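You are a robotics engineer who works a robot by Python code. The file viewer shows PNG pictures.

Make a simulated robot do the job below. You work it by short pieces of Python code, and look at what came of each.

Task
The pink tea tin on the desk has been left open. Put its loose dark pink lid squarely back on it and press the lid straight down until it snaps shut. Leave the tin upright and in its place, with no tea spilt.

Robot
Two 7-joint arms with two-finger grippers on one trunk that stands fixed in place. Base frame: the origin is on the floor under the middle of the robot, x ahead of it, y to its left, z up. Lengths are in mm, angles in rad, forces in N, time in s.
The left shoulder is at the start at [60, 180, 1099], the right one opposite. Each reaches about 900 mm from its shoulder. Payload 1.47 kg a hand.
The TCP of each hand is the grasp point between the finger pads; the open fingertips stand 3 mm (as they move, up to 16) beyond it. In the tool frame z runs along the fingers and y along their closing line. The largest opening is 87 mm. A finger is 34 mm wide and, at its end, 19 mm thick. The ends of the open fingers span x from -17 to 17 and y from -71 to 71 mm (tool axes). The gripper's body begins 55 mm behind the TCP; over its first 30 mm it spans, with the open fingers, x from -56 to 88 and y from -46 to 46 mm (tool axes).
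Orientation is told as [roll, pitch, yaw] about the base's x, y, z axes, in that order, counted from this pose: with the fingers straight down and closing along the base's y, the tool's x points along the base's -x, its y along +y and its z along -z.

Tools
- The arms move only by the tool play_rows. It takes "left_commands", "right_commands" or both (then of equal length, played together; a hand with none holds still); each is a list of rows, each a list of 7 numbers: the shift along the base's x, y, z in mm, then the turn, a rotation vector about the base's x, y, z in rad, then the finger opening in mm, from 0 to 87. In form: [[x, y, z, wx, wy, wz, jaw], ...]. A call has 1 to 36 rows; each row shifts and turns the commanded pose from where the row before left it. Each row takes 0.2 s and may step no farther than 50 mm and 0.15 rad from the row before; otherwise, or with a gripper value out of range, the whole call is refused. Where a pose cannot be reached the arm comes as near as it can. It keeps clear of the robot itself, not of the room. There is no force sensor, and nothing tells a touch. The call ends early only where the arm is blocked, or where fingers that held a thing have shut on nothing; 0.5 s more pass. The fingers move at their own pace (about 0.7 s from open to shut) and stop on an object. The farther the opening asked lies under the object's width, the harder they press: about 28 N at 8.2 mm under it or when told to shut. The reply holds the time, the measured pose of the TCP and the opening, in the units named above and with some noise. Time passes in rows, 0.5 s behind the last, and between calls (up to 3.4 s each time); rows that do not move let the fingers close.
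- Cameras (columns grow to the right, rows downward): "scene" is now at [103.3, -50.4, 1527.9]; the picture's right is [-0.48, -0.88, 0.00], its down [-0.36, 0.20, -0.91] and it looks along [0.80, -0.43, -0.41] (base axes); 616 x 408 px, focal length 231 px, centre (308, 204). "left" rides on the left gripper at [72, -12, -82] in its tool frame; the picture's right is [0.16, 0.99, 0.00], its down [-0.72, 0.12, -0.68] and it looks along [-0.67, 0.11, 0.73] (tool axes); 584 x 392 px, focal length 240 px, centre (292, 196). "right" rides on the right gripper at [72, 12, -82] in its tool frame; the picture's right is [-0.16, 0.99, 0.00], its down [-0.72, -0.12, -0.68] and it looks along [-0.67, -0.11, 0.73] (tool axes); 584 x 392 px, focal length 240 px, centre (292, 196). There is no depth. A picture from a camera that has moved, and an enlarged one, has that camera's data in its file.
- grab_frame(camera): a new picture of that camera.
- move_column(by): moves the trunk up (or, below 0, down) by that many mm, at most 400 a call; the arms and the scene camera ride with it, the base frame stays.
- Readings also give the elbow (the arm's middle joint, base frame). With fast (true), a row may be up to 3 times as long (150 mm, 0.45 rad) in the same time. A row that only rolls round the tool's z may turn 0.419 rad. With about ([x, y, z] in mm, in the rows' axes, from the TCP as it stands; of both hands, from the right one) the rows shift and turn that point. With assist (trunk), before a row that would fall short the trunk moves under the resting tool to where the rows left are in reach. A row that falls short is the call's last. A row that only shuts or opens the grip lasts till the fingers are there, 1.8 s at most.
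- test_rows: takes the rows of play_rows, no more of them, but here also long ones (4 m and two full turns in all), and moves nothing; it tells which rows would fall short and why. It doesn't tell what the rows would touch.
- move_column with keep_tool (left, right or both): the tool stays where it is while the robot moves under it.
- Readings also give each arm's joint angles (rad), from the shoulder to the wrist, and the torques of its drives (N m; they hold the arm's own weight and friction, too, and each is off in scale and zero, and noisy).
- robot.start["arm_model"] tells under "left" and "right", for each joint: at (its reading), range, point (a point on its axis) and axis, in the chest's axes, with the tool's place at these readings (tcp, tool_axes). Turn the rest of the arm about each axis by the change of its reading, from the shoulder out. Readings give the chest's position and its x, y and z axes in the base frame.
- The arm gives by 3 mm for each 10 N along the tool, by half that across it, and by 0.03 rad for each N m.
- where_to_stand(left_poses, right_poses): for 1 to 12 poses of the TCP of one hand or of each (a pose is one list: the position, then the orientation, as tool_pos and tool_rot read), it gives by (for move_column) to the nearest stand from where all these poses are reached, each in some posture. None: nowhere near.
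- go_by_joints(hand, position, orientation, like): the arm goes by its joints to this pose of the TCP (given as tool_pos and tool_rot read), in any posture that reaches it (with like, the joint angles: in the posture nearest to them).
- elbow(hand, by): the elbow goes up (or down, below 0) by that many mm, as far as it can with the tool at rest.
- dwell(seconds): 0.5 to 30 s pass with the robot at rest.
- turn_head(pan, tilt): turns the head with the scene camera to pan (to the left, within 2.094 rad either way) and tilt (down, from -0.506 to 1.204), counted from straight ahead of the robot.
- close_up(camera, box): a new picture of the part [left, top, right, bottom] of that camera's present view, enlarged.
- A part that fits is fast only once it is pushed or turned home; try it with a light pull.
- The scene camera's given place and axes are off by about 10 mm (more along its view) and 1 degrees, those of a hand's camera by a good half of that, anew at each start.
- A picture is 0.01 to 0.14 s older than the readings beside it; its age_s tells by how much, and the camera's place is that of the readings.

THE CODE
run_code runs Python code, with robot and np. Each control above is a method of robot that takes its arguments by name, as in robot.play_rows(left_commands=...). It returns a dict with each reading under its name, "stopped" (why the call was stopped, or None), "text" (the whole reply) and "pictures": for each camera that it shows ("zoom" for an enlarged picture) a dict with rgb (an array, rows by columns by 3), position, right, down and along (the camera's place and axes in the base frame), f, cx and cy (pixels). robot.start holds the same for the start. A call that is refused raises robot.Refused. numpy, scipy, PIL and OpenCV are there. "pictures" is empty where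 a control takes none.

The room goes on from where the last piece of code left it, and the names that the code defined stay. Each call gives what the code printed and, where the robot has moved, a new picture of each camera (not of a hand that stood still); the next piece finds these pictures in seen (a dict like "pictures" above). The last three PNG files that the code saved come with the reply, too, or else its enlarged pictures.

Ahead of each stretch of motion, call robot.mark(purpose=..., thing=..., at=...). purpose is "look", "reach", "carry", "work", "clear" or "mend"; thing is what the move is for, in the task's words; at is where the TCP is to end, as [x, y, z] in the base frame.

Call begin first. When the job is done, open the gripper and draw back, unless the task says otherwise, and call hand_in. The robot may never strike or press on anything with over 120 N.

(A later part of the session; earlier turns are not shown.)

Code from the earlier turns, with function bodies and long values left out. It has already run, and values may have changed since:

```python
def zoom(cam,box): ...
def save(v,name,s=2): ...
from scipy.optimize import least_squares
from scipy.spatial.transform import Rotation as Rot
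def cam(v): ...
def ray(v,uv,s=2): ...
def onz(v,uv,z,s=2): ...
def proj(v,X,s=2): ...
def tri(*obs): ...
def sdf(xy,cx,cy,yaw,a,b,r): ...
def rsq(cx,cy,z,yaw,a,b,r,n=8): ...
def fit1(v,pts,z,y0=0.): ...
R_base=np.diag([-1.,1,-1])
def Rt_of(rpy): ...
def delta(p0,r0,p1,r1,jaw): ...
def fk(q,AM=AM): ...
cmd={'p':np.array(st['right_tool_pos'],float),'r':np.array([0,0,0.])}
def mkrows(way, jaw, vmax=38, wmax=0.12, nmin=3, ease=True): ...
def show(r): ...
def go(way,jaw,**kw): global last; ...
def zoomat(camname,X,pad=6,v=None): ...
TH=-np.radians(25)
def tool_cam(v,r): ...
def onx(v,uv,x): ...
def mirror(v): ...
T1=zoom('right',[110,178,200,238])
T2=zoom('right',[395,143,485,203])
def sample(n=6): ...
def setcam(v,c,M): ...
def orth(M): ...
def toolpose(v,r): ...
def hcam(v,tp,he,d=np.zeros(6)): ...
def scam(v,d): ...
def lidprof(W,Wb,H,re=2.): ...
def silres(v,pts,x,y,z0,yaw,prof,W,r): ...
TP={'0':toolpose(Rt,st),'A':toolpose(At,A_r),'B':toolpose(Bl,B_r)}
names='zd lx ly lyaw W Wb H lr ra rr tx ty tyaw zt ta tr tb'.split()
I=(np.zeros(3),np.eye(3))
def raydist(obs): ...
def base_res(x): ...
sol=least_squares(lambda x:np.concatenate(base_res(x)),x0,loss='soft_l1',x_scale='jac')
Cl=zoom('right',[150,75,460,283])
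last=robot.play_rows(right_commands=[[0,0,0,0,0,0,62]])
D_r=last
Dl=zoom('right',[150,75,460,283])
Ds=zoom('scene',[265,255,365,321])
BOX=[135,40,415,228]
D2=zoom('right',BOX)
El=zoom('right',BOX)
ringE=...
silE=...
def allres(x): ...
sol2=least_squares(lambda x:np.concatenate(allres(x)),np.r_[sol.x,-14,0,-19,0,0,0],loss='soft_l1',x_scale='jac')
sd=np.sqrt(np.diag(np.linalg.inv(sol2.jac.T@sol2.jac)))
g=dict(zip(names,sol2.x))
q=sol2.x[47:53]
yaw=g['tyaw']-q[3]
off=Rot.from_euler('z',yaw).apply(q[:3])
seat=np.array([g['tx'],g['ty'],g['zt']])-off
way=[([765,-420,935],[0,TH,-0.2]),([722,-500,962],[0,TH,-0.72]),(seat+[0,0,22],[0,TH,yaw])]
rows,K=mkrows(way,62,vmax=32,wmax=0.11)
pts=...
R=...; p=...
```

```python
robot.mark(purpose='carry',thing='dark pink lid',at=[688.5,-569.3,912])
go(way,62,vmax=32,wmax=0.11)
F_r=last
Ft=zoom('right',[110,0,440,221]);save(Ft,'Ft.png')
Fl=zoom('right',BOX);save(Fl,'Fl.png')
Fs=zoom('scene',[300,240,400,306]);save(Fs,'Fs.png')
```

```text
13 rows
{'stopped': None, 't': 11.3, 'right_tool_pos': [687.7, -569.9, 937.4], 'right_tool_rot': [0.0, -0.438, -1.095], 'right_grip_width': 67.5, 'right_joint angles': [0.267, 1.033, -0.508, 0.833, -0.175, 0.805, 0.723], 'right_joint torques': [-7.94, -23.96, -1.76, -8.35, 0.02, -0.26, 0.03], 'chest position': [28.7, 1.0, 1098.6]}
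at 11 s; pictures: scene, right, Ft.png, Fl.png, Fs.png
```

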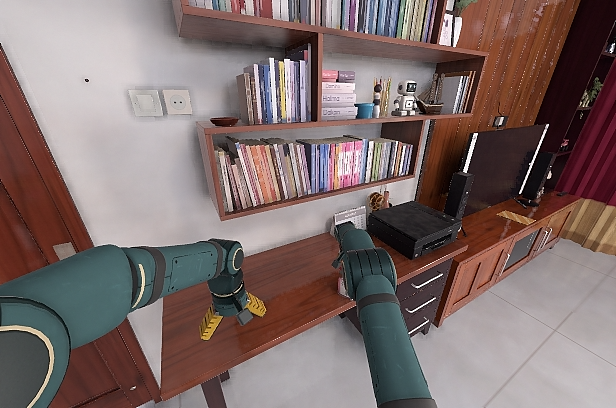

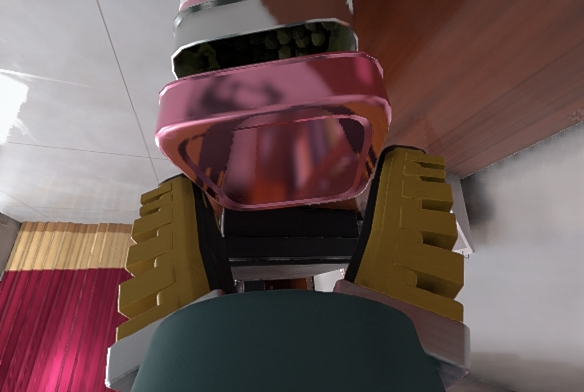

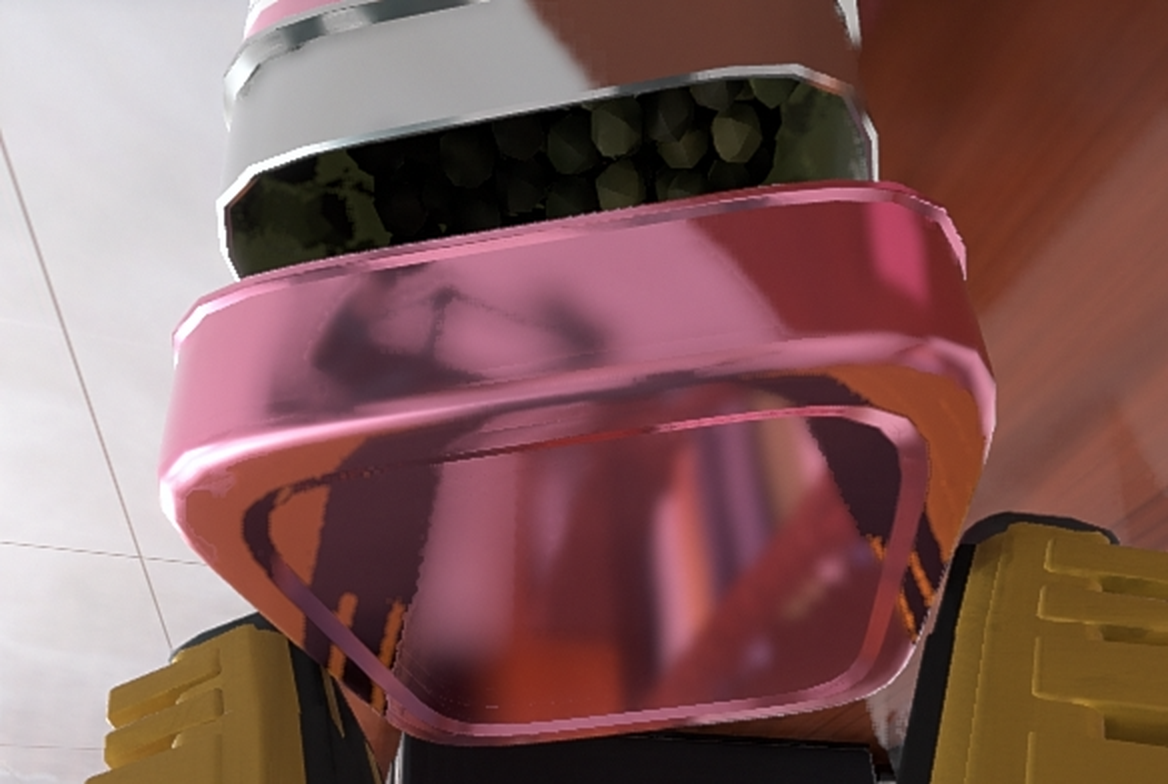

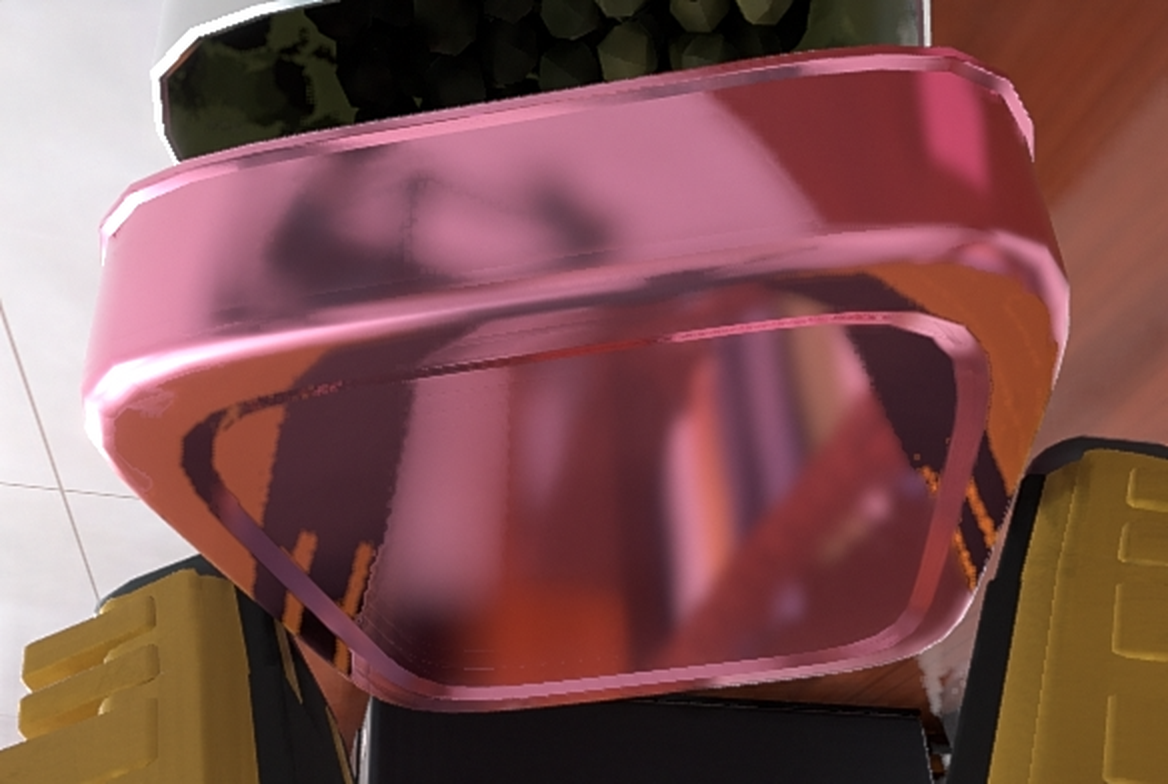

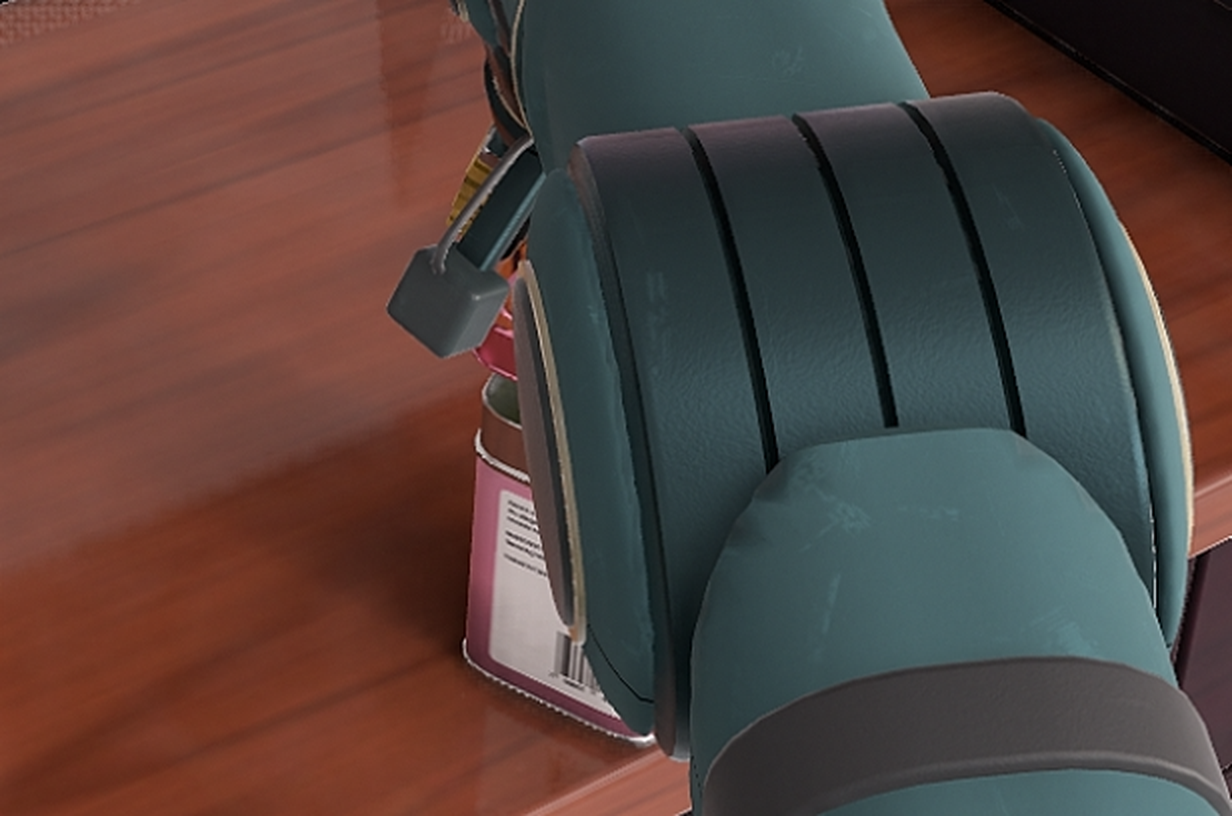

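```python
rimF=[(236,277),(227,260),(219,240),(217,220),(217,199),(232,182),(250,165),(285,155),(320,145),(400,129),(500,109),(600,89),(700,70),(750,66),(802,64),(828,75),(853,87),(866,110),(877,133),(878,155),(878,178)]
TP['F']=toolpose(Ft,F_r)
print(TP['F'][0],Rot.from_matrix(TP['F'][1]@R_base).as_euler('xyz'),cmd)
def allres3(x):
    out=allres(x[:53]);g=dict(zip(names,x));he=x[17:23];d=x[53:59]
    v=hcam(Ft,TP['F'],he,d)
    return out+[np.r_[d[:3]/.6,d[3:]/.0015],sdf(onz(v,rimF,g['zt']),g['tx'],g['ty'],g['tyaw'],g['ta'],g['ta'],g['tr'])/.3]
sol3=least_squares(lambda x:np.concatenate(allres3(x)),np.r_[sol2.x,np.zeros(6)],loss='soft_l1',x_scale='jac')
C3=np.linalg.inv(sol3.jac.T@sol3.jac);sd=np.sqrt(np.diag(C3))
print({k:(round(float(sol3.x[i]),3),round(float(sd[i]),3)) for i,k in enumerate(names)})
print(np.round(sol3.x[17:].reshape(-1,6),4));print([round(float(np.sqrt(np.mean(np.square(o)))),2) for o in allres3(sol3.x)])
def rel(x):
    g=dict(zip(names,x));q=x[47:53];d=x[53:59]
    p,R=TP['F'];p=p+d[:3];R=Rot.from_rotvec(d[3:]).as_matrix()@R
    Rn=Rot.from_rotvec([q[4],q[5],0]).as_matrix()@Rt_of([0,TH,0])
    W=R@Rn.T;c=p+W@q[:3];e=Rot.from_matrix(W@Rot.from_euler('z',q[3]).as_matrix()).as_euler('xyz')
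    dd=np.array([g['tx'],g['ty'],g['zt']])-c
    return np.r_[dd,Rot.from_euler('z',-g['tyaw']).apply(dd)[:2],e[:2],g['tyaw']-e[2]]
J=np.array([(rel(sol3.x+1e-5*e)-rel(sol3.x))/1e-5 for e in np.eye(59)]).T
print('tin-lid xyz, fwd/left, lid roll pitch, dyaw',np.round(rel(sol3.x),4),np.round(np.sqrt(np.diag(J@C3@J.T)),4))
g=dict(zip(names,sol3.x));he=sol3.x[17:23];q=sol3.x[47:53]
v=hcam(Ft,TP['F'],he,sol3.x[53:59])
for z in (895,896,897,898,899):
    X=onz(v,rimF,z);r=least_squares(lambda p:sdf(X,p[0],p[1],p[2],p[3],p[3],p[4]),[682,-557,-1.1,72,14]);print(z,np.round(r.x,3),r.cost)
```

```text
[ 687.52791985 -569.20035572  937.34337793] [-0.0000545  -0.43818262 -1.09445977] {'p': array([ 688.5159116 , -569.26707811,  938.57823924]), 'r': array([ 0.        , -0.43633231, -1.09368693])}
{'zd': (785.325, 1.521), 'lx': (769.114, 0.985), 'ly': (-401.027, 0.494), 'lyaw': (0.003, 0.004), 'W': (75.459, 0.272), 'Wb': (77.952, 0.383), 'H': (17.277, 0.226), 'lr': (14.17, 0.312), 'ra': (62.898, 0.227), 'rr': (11.723, 0.34), 'tx': (679.985, 0.903), 'ty': (-557.042, 0.52), 'tyaw': (-1.098, 0.005), 'zt': (897.142, 1.4), 'ta': (72.111, 0.317), 'tr': (13.409, 0.418), 'tb': (74.674, 0.757)}
[[  0.647    0.3614  -1.2549  -0.0046   0.012   -0.004 ]
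 [  5.9183  -9.7844   3.2231   0.0079  -0.0038  -0.002 ]
 [ -0.1933   0.1542  -0.0081   0.0009   0.       0.0004]
 [  0.1733   0.0448  -0.2575   0.0006  -0.0006  -0.0002]
 [ -0.341   -0.2317  -0.2986  -0.0003   0.0007   0.    ]
 [-15.1871  -0.2175 -19.6582  -0.0064  -0.0024   0.0035]
 [  1.0988   0.056    0.2314   0.      -0.0001  -0.0002]]
[0.28, 1.11, 0.76, 0.37, 0.34, 0.35, 0.46, 0.92, 0.76, 0.72, 0.69, 0.61, 0.65, 0.59, 0.72, 0.51, 0.65, 0.48, 0.66, 0.97, 0.42, 0.23, 0.48, 0.1, 0.17, 0.24, 0.02, 0.3, 0.29, 0.1, 0.01, 0.16, 0.21, 0.23, 0.06, 0.18, 0.16, 0.92, 1.16, 1.54, 0.97, 0.02, 0.77, 0.65]
tin-lid xyz, fwd/left, lid roll pitch, dyaw [ -1.5793  -1.223  -20.6919   0.37    -1.9629   0.0025  -0.0054   0.0029] [0.1827 0.3754 0.456  0.3845 0.1626 0.0028 0.0025 0.0064]
895 [ 680.647 -559.11    -1.097   73.627   13.079] 0.3432133066777784
896 [ 680.321 -558.108   -1.097   72.774   12.927] 0.33530736497053437
897 [ 679.995 -557.105   -1.097   71.922   12.776] 0.32749354431239996
898 [ 679.669 -556.103   -1.097   71.069   12.624] 0.31977184470334835
899 [ 679.343 -555.101   -1.097   70.216   12.473] 0.3121422661432763
at 11 s; pictures: none, as the robot has not moved
```

```python
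go([(cmd['p']+[-1.6,-1.2,-16],cmd['r']+[-0.001,0.003,0.001])],62,vmax=10)
G_r=last
Gt=zoom('right',[125,0,415,195]);save(Gt,'Gt.png')
Gs=zoom('scene',[322,262,370,294]);save(Gs,'Gs.png')
```

```text
4 rows
{'stopped': None, 't': 12.4, 'right_tool_pos': [686.9, -571.0, 921.7], 'right_tool_rot': [0.0, -0.438, -1.095], 'right_grip_width': 67.5, 'right_joint angles': [0.279, 1.052, -0.506, 0.834, -0.173, 0.78, 0.723], 'right_joint torques': [-8.12, -24.05, -0.85, -7.95, -0.03, -0.35, -0.07], 'chest position': [28.8, 1.0, 1098.6]}
at 12 s; pictures: scene, right, Gt.png, Gs.png
```

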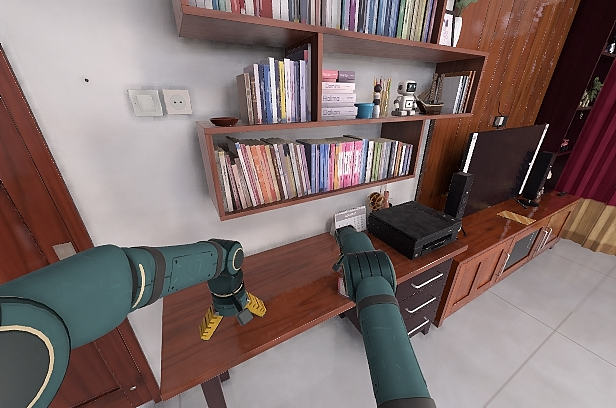

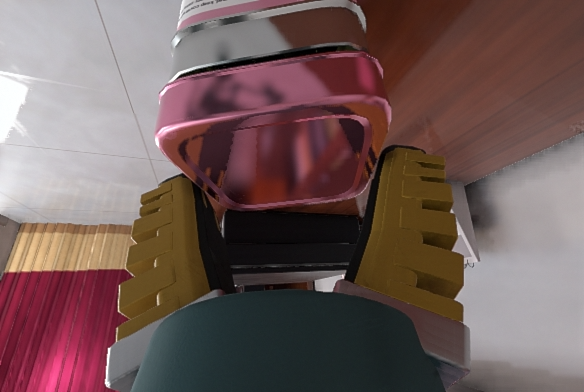

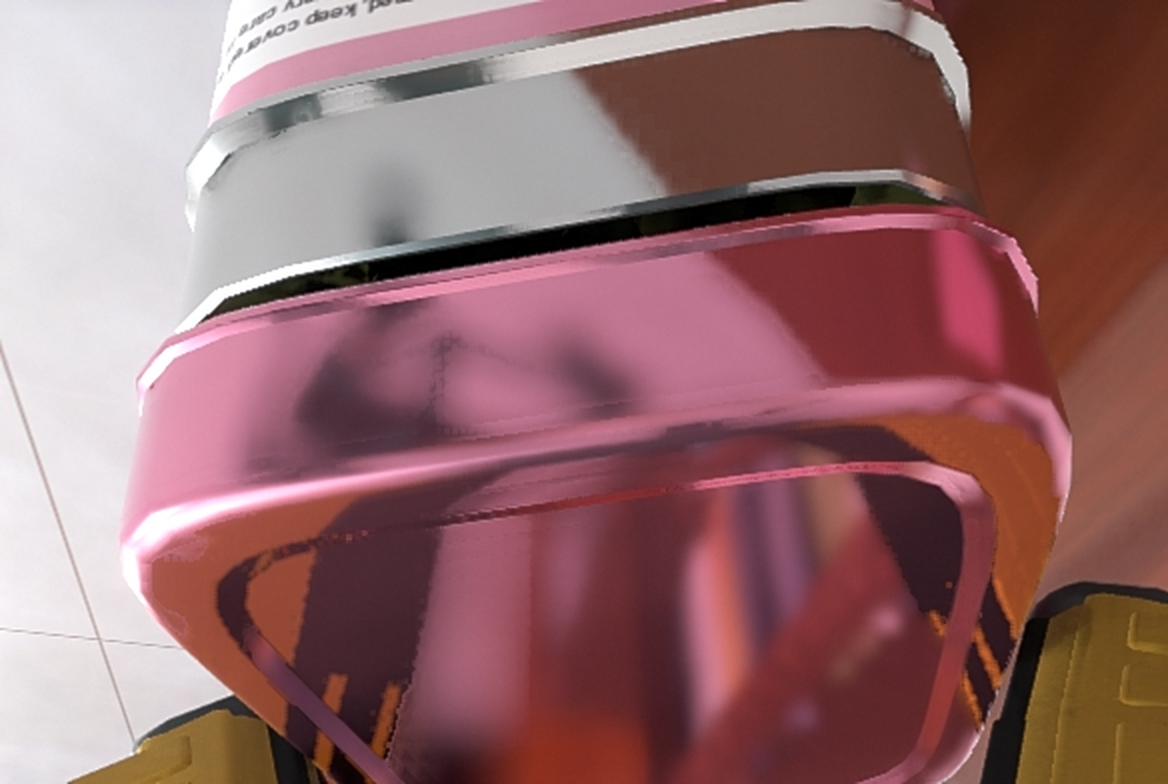

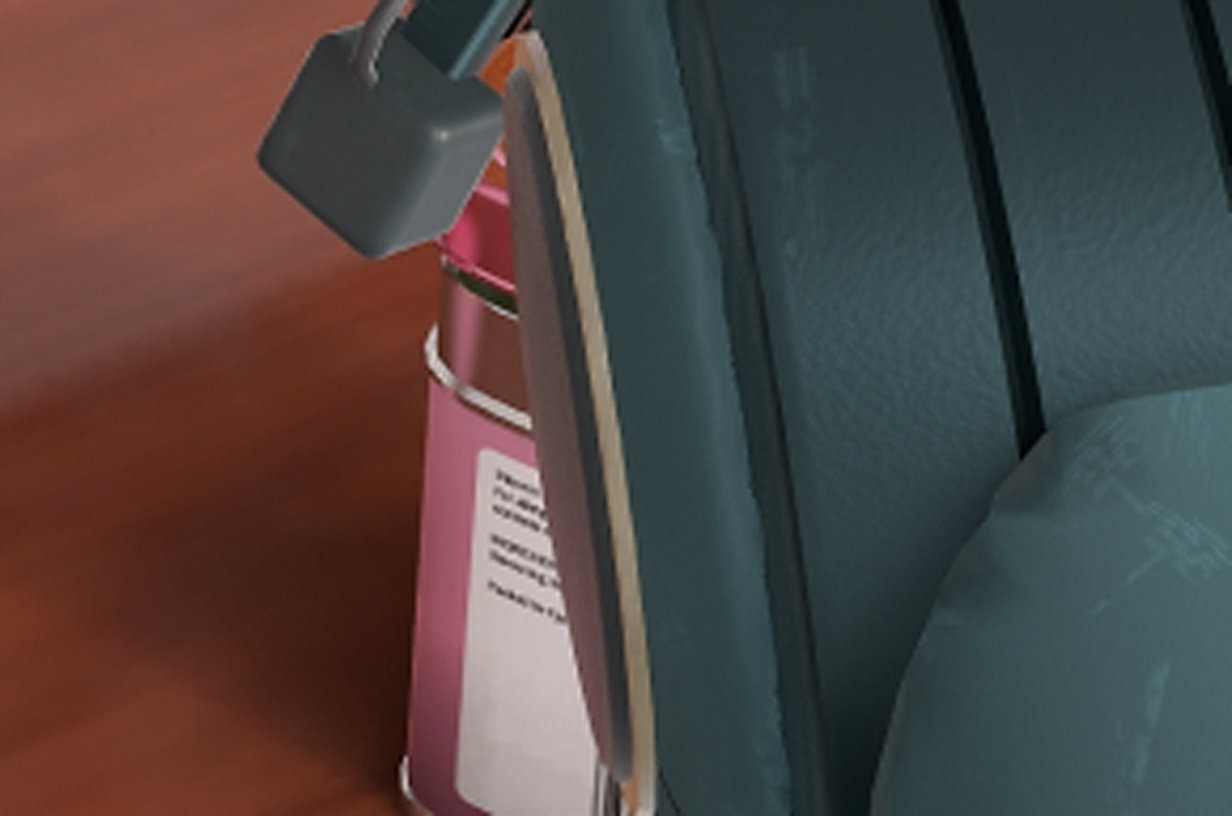

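```python
rimG=[(176,331),(195,309),(216,287),(255,276),(300,263),(400,244),(500,225),(600,205),(700,187),(780,176),(830,171),(900,169),(935,179),(970,192)]
neckG=[(196,235),(190,270),(182,305),(965,150),(971,175),(979,205)]
TP['G']=toolpose(Gt,G_r)
print(TP['G'][0],Rot.from_matrix(TP['G'][1]@R_base).as_euler('xyz'),cmd)
def allres4(x):
    out=allres3(x[:59]);g=dict(zip(names,x));he=x[17:23];d=x[59:65]
    v=hcam(Gt,TP['G'],he,d)
    return out+[np.r_[d[:3]/.6,d[3:]/.0015],sdf(onz(v,rimG,g['zt']),g['tx'],g['ty'],g['tyaw'],g['ta'],g['ta'],g['tr'])/.3,
      silres(v,neckG,g['tx'],g['ty'],g['zt'],g['tyaw'],[(z,g['ta']) for z in np.linspace(-17,0,30)],g['ta'],g['tr'])/.3]
sol4=least_squares(lambda x:np.concatenate(allres4(x)),np.r_[sol3.x,np.zeros(6)],loss='soft_l1',x_scale='jac')
print({k:round(float(sol4.x[i]),3) for i,k in enumerate(names)})
print(np.round(sol4.x[17:].reshape(-1,6),4));print([np.round(o,1) for o in allres4(sol4.x)[-2:]])
def rel(x,tp,d):
    g=dict(zip(names,x));q=x[47:53]
    p,R=tp;p=p+d[:3];R=Rot.from_rotvec(d[3:]).as_matrix()@R
    Rn=Rot.from_rotvec([q[4],q[5],0]).as_matrix()@Rt_of([0,TH,0])
    W=R@Rn.T;c=p+W@q[:3];e=Rot.from_matrix(W@Rot.from_euler('z',q[3]).as_matrix()).as_euler('xyz')
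    dd=np.array([g['tx'],g['ty'],g['zt']])-c
    return np.r_[dd,Rot.from_euler('z',-g['tyaw']).apply(dd)[:2],e[:2],g['tyaw']-e[2]]
print(np.round(rel(sol4.x,TP['G'],sol4.x[59:65]),4))
g=dict(zip(names,sol4.x));he=sol4.x[17:23];q=sol4.x[47:53]
v=hcam(Gt,TP['G'],he,sol4.x[59:65])
from scipy.optimize import brentq
for pt in [(400,101),(500,82),(600,64),(700,45),(800,30)]:
    print('neck foot depth',g['zt']-brentq(lambda z:sdf(onz(v,[pt],z),g['tx'],g['ty'],g['tyaw'],g['ta'],g['ta'],g['tr'])[0],865,900))
```

```text
[ 686.53715024 -571.27565249  922.55904537] [-0.00007825 -0.43824408 -1.09422339] {'p': array([ 686.9159116 , -570.46707811,  922.57823924]), 'r': array([-0.001     , -0.43333231, -1.09268693])}
{'zd': 785.421, 'lx': 768.681, 'ly': -400.984, 'lyaw': 0.003, 'W': 75.4, 'Wb': 77.911, 'H': 17.243, 'lr': 14.164, 'ra': 62.84, 'rr': 11.709, 'tx': 679.471, 'ty': -556.835, 'tyaw': -1.097, 'zt': 897.267, 'ta': 72.046, 'tr': 13.491, 'tb': 74.542}
[[  0.6515   0.4093  -1.3868  -0.0045   0.0125  -0.0037]
 [  5.8605 -10.5241   3.0688   0.0085  -0.0037  -0.0017]
 [ -0.1862   0.2564  -0.0799   0.0011   0.0001   0.0004]
 [  0.0426   0.0861  -0.3339   0.0008  -0.0006  -0.0002]
 [ -0.5841  -0.2233  -0.365   -0.0003   0.0006   0.    ]
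 [-15.343   -0.178  -19.518   -0.0066  -0.0024   0.0032]
 [  0.6339   0.0375   0.1516  -0.      -0.0001  -0.0001]
 [  0.7593  -0.1707   0.3571   0.0002  -0.0002  -0.0002]]
[array([ 0.7, -0.8, -0.1, -1.4, -0.1,  0.2,  0.5,  1.1,  1.1,  0.3, -0.7, -0.6, -0.3,  1.8]), array([-0.1, -0.1,  0.3, -0. , -0.3, -0.4])]
[-0.7223  1.1228 -6.0535 -1.3287 -0.1301  0.0026 -0.005   0.0044]
neck foot depth 17.66375539877515
neck foot depth 17.613359004379618
neck foot depth 17.432832048540035
neck foot depth 17.38598543856949
neck foot depth 16.8281104611234
at 12 s; pictures: none, as the robot has not moved
```

```python
def step(rows):
    global last
    last=robot.play_rows(right_commands=[[float(a) for a in r] for r in rows]);cmd['p']=cmd['p']+np.sum(np.array(rows)[:,:3],axis=0);show(last);print(cmd);return last
H_r=step([[-0.6,1.0,-3,0,0,0,62],[0,0,-3,0,0,0,62],[0,0,-3,0,0,0,62],[0,0,-3,0,0,0,62]])
Ht=zoom('right',[125,0,415,195]);save(Ht,'Ht.png')
Hl=zoom('right',BOX);save(Hl,'Hl.png')
Hs=zoom('scene',[322,262,370,294]);save(Hs,'Hs.png')
```

```text
{'stopped': None, 't': 13.4, 'right_tool_pos': [685.8, -570.7, 909.5], 'right_tool_rot': [0.0, -0.438, -1.095], 'right_grip_width': 67.5, 'right_joint angles': [0.283, 1.066, -0.506, 0.845, -0.173, 0.756, 0.73], 'right_joint torques': [-8.22, -24.72, -1.41, -7.68, -0.1, -0.34, 0.07], 'chest position': [28.7, 0.9, 1098.6]}
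{'p': array([ 686.3159116 , -569.46707811,  910.57823924]), 'r': array([-0.001     , -0.43333231, -1.09268693])}
at 13 s; pictures: scene, right, Ht.png, Hl.png, Hs.png
```

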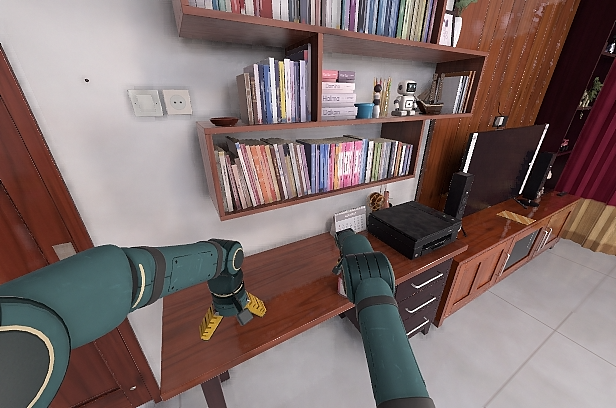

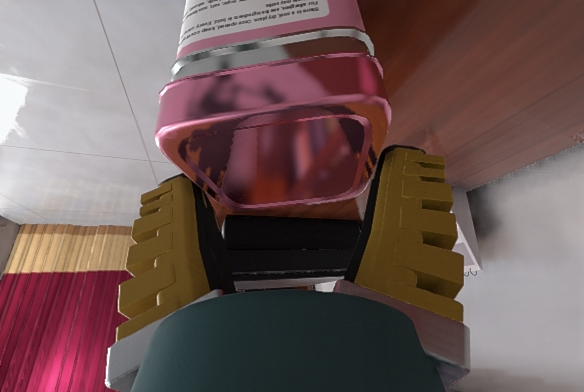

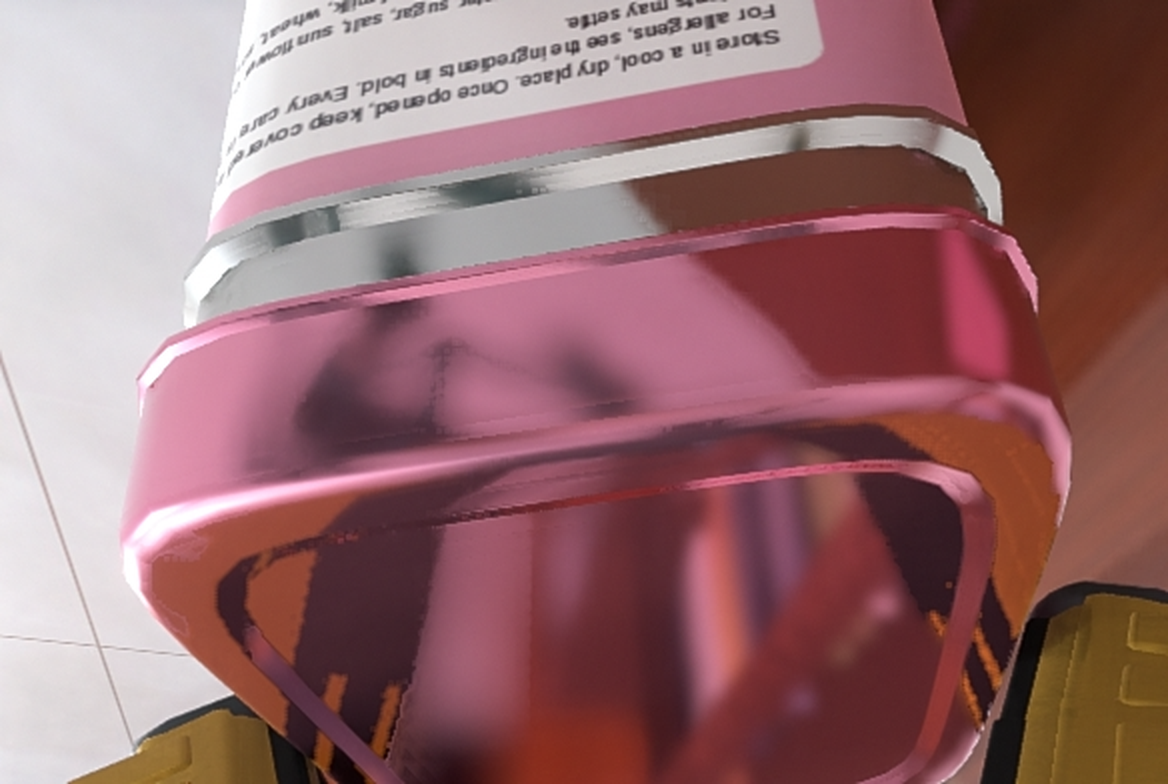

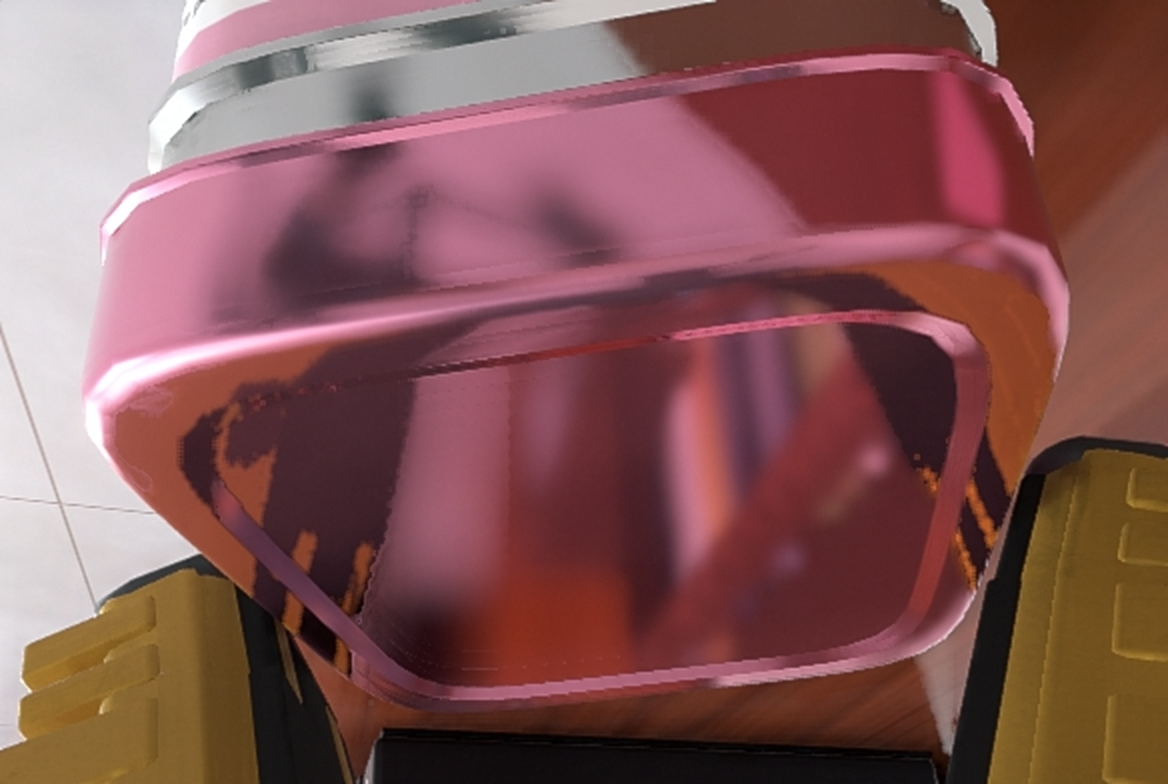

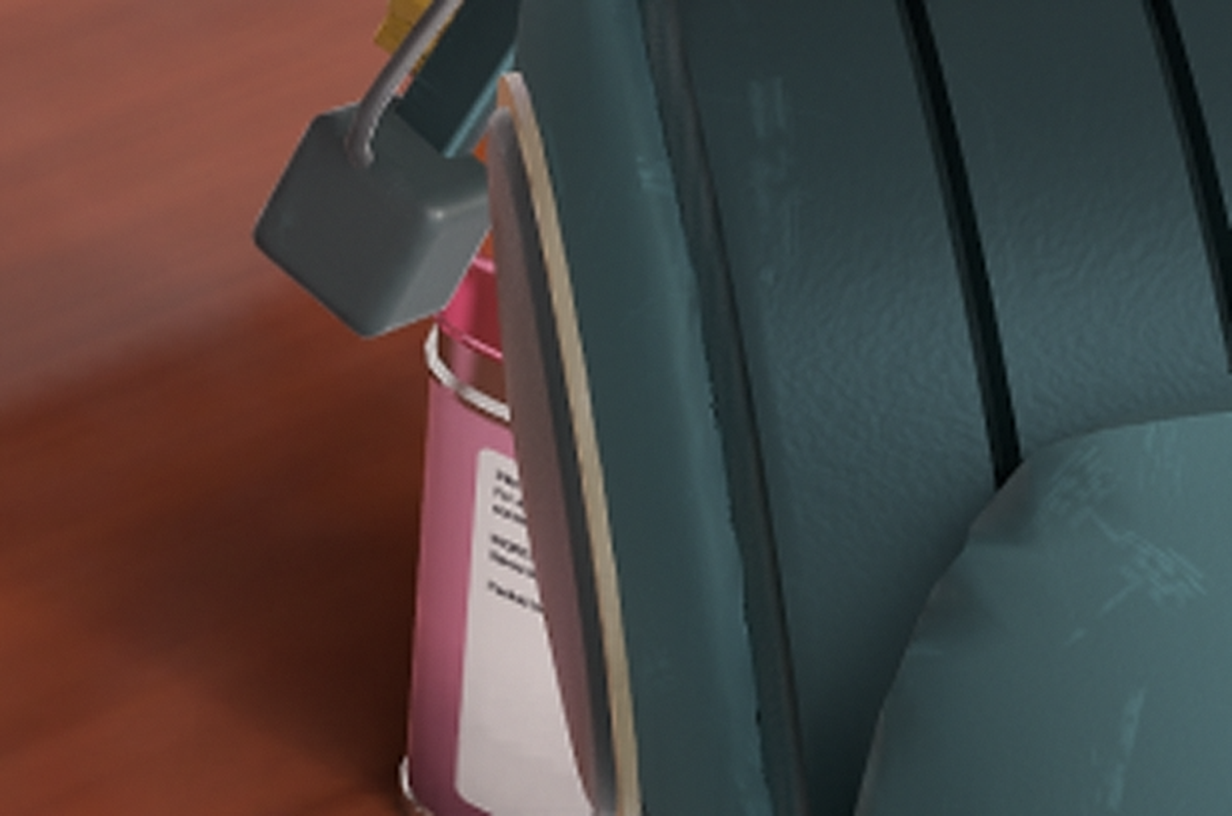

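```python
robot.mark(purpose='work',thing='dark pink lid',at=[686.3,-569.5,897])
I_r=step([[0,0,-3,0,0,0,62]]*4)
It=zoom('right',[125,0,415,195]);save(It,'It.png')
Il=zoom('right',BOX);save(Il,'Il.png')
Is=zoom('scene',[322,262,370,294]);save(Is,'Is.png')
def jac(qq):
    qq=np.array(qq);p0,R0,_=fk(qq);J=[]
    for e in np.eye(7):
        p,R,_=fk(qq+1e-5*e);J.append(((p+R@[14.5,0,-4.5])-(p0+R0@[14.5,0,-4.5]))/1e-5/1000)
    return np.array(J)
ref=np.mean([r['right_joint torques'] for r in (F_r,G_r,H_r)],axis=0)
def force(r):
    J=jac(r['right_joint angles']);dt=np.array(r['right_joint torques'])-ref;w=1/np.array([.4,.6,.4,.3,.1,.1,.08])
    return np.round(np.linalg.lstsq(J*w[:,None],dt*w,rcond=None)[0],1)
print('force by hand',force(I_r))
```

```text
{'stopped': None, 't': 14.4, 'right_tool_pos': [686.3, -571.2, 903.8], 'right_tool_rot': [0.002, -0.442, -1.094], 'right_grip_width': 68.5, 'right_joint angles': [0.286, 1.077, -0.506, 0.841, -0.171, 0.745, 0.733], 'right_joint torques': [-6.31, -17.69, -0.11, -4.36, 0.32, 0.15, 0.01], 'chest position': [29.5, 1.2, 1099.6]}
{'p': array([ 686.3159116 , -569.46707811,  898.57823924]), 'r': array([-0.001     , -0.43333231, -1.09268693])}
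force by hand [ 0.3  0.5 -9.9]
at 14 s; pictures: scene, right, It.png, Il.png, Is.png
```

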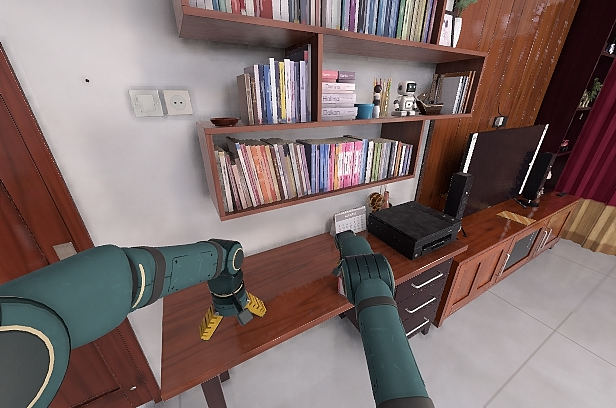

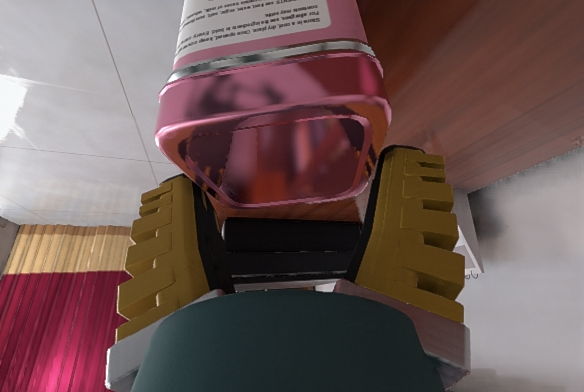

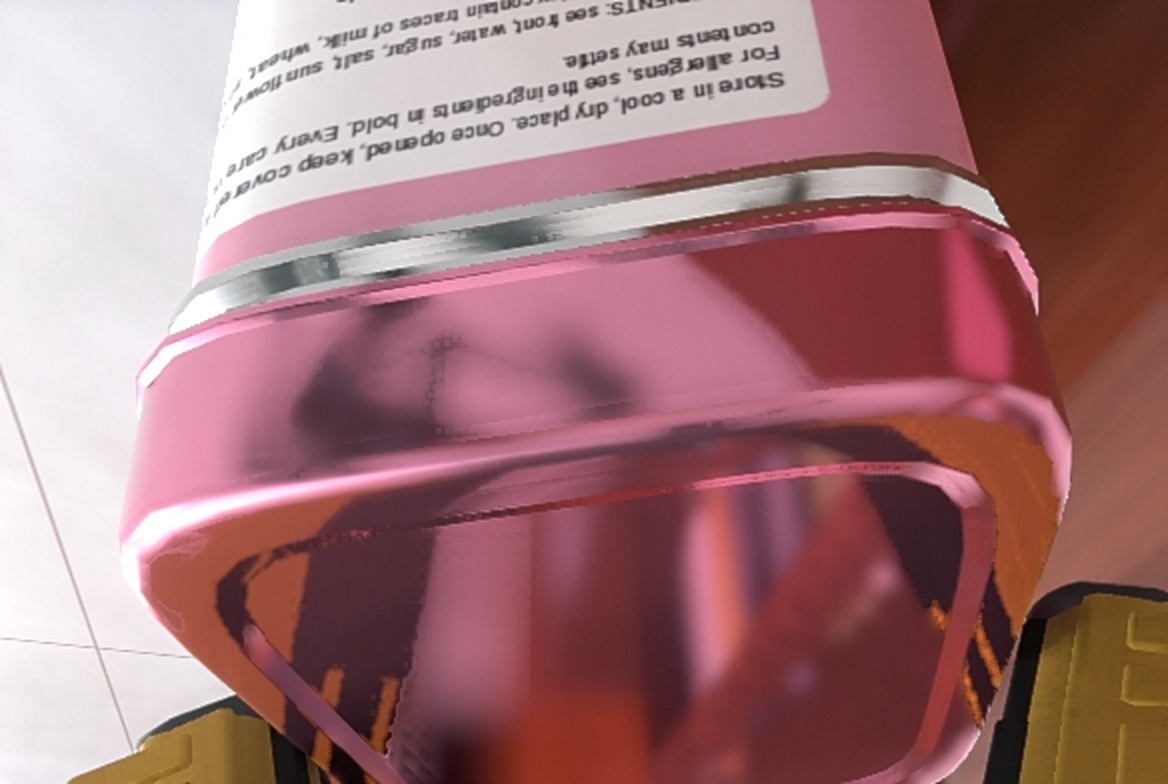

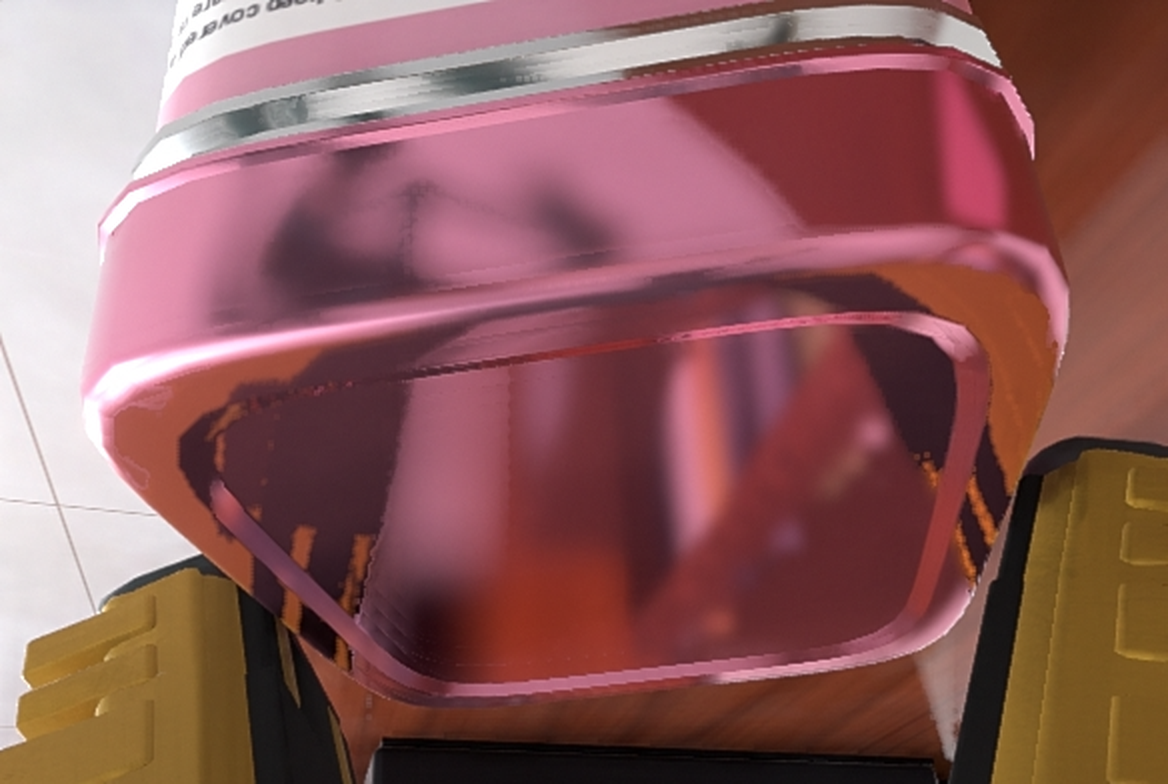

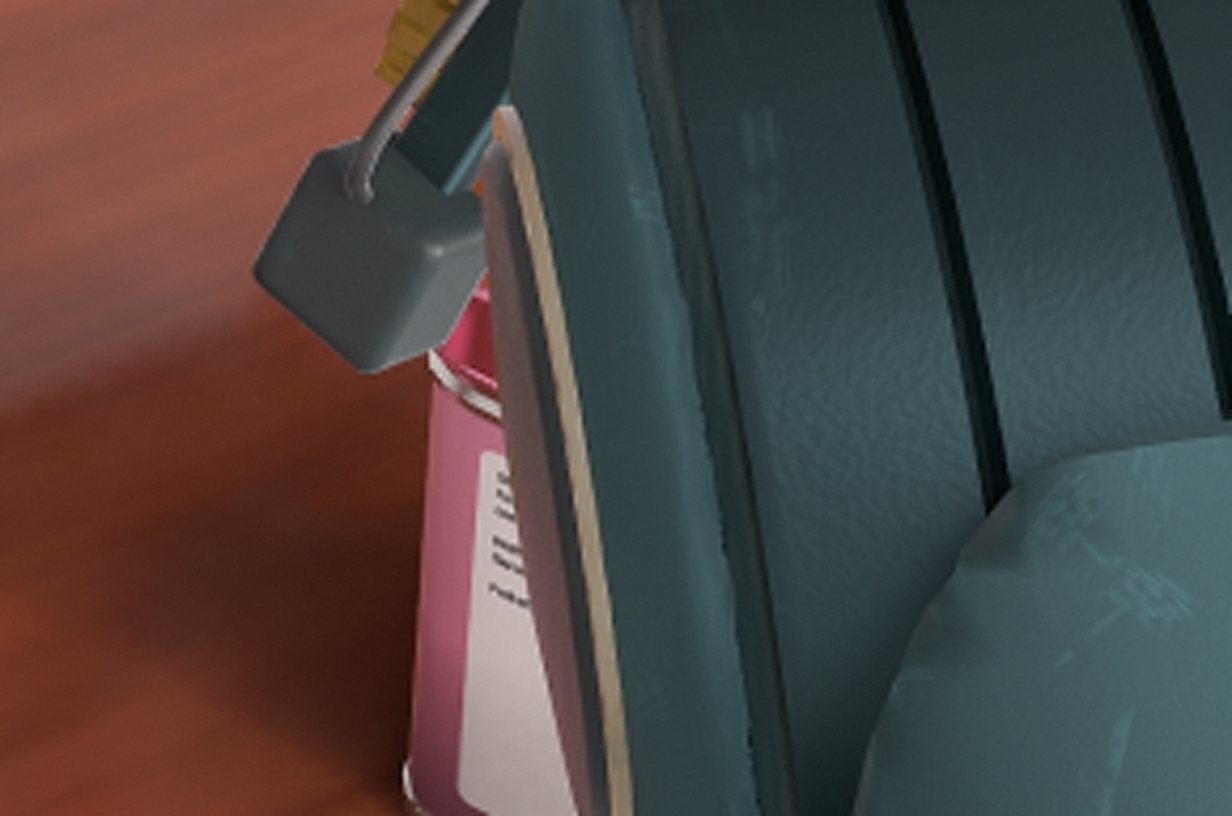

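```python
J_r=step([[-0.2,0.3,-2.4,0,0,0,57]]*3)
Jt=zoom('right',[125,0,415,195]);save(Jt,'Jt.png')
Jl=zoom('right',BOX);save(Jl,'Jl.png')
Js=zoom('scene',[322,262,370,294]);save(Js,'Js.png')
print('force by hand',force(J_r),toolpose(It,I_r)[0],toolpose(Jt,J_r)[0])
```

```text
{'stopped': None, 't': 15.3, 'right_tool_pos': [685.6, -570.3, 903.0], 'right_tool_rot': [0.002, -0.442, -1.094], 'right_grip_width': 67.9, 'right_joint angles': [0.29, 1.084, -0.504, 0.833, -0.171, 0.749, 0.731], 'right_joint torques': [-5.05, -11.45, 0.84, -0.26, 0.68, 1.11, 0.05], 'chest position': [29.2, 1.0, 1099.2]}
{'p': array([ 685.7159116 , -568.56707811,  891.37823924]), 'r': array([-0.001     , -0.43333231, -1.09268693])}
force by hand [ -2.2   2.9 -18.2] [ 686.01118112 -570.73486169  904.28585848] [ 685.20420232 -570.97083224  902.44025139]
at 15 s; pictures: scene, Jt.png, Jl.png, Js.png
```

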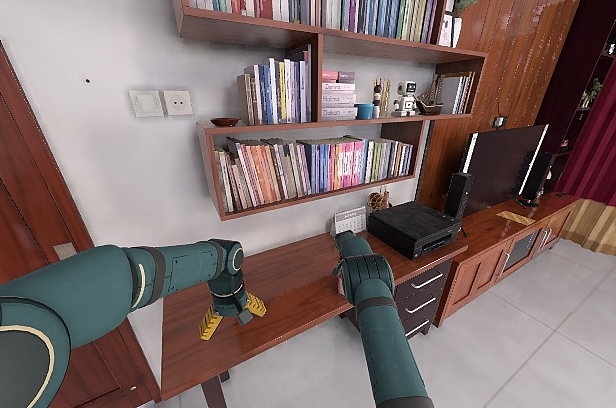

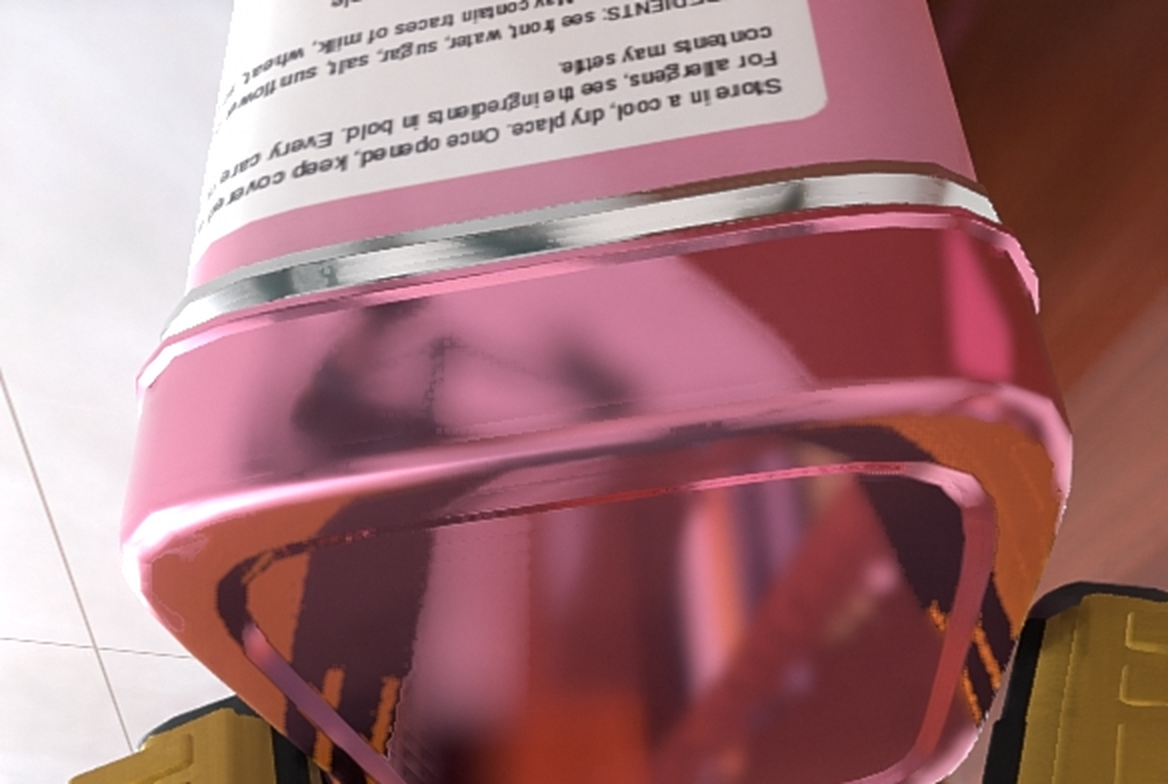

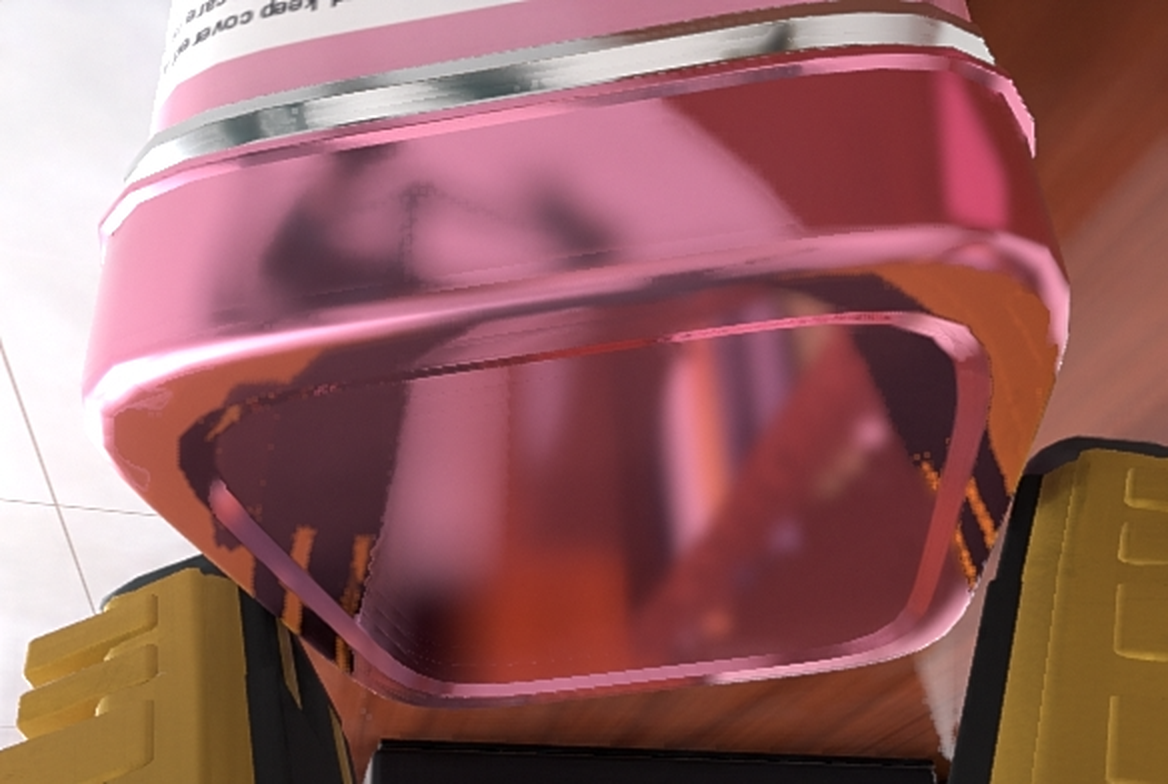

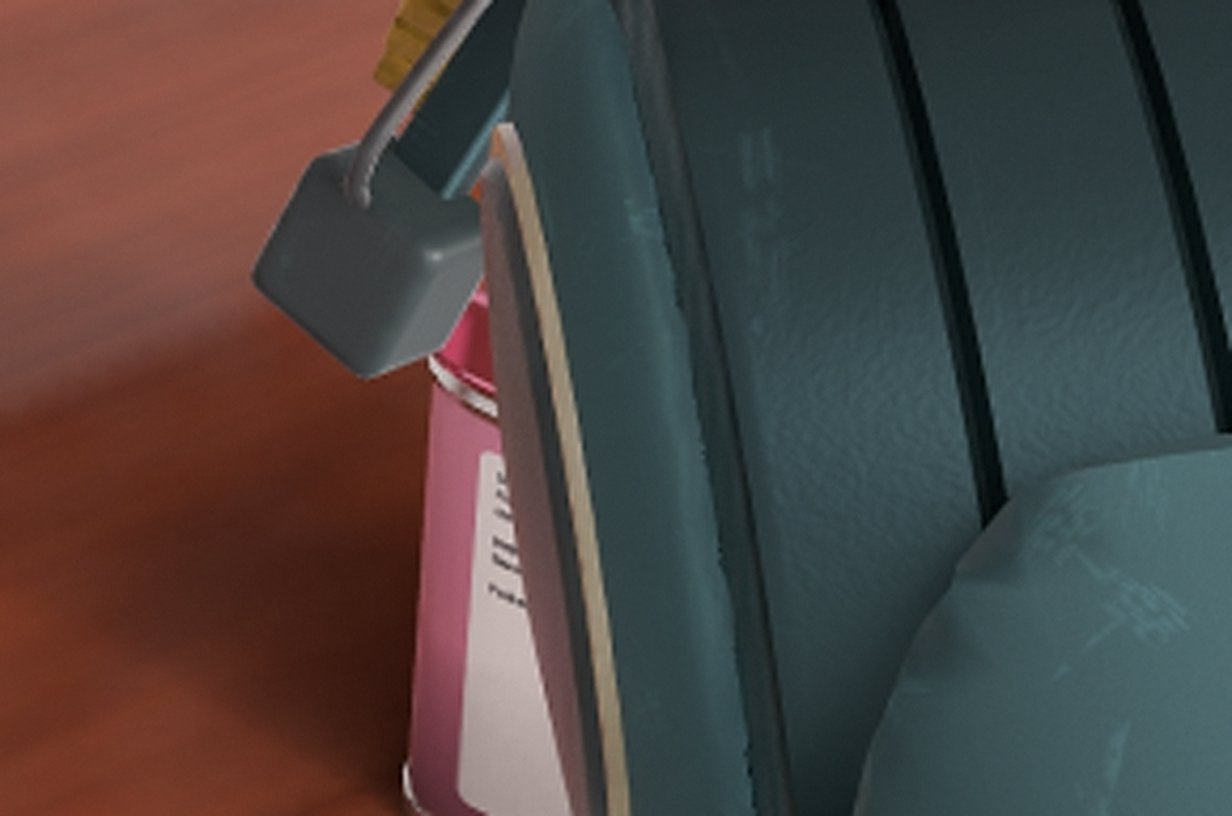

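```python
K_r=step([[-0.05,0.1,-3,0,0,0,57]]*3)
Kt=zoom('right',[125,0,415,195]);save(Kt,'Kt.png')
Kl=zoom('right',BOX);save(Kl,'Kl.png')
Ks=zoom('scene',[322,262,370,294]);save(Ks,'Ks.png')
print('force by hand',force(K_r),toolpose(Kt,K_r)[0])
```

```text
{'stopped': None, 't': 16.3, 'right_tool_pos': [686.8, -569.3, 895.5], 'right_tool_rot': [0.003, -0.44, -1.096], 'right_grip_width': 78.1, 'right_joint angles': [0.293, 1.093, -0.504, 0.838, -0.169, 0.735, 0.735], 'right_joint torques': [-5.11, -10.25, 1.51, 0.47, 0.75, 1.26, -0.04], 'chest position': [29.4, 0.8, 1099.0]}
{'p': array([ 685.5659116 , -568.26707811,  882.37823924]), 'r': array([-0.001     , -0.43333231, -1.09268693])}
force by hand [ -2.4   3.7 -19.7] [ 686.5422866  -570.20056884  895.09554175]
at 16 s; pictures: scene, right, Kt.png, Kl.png, Ks.png
```

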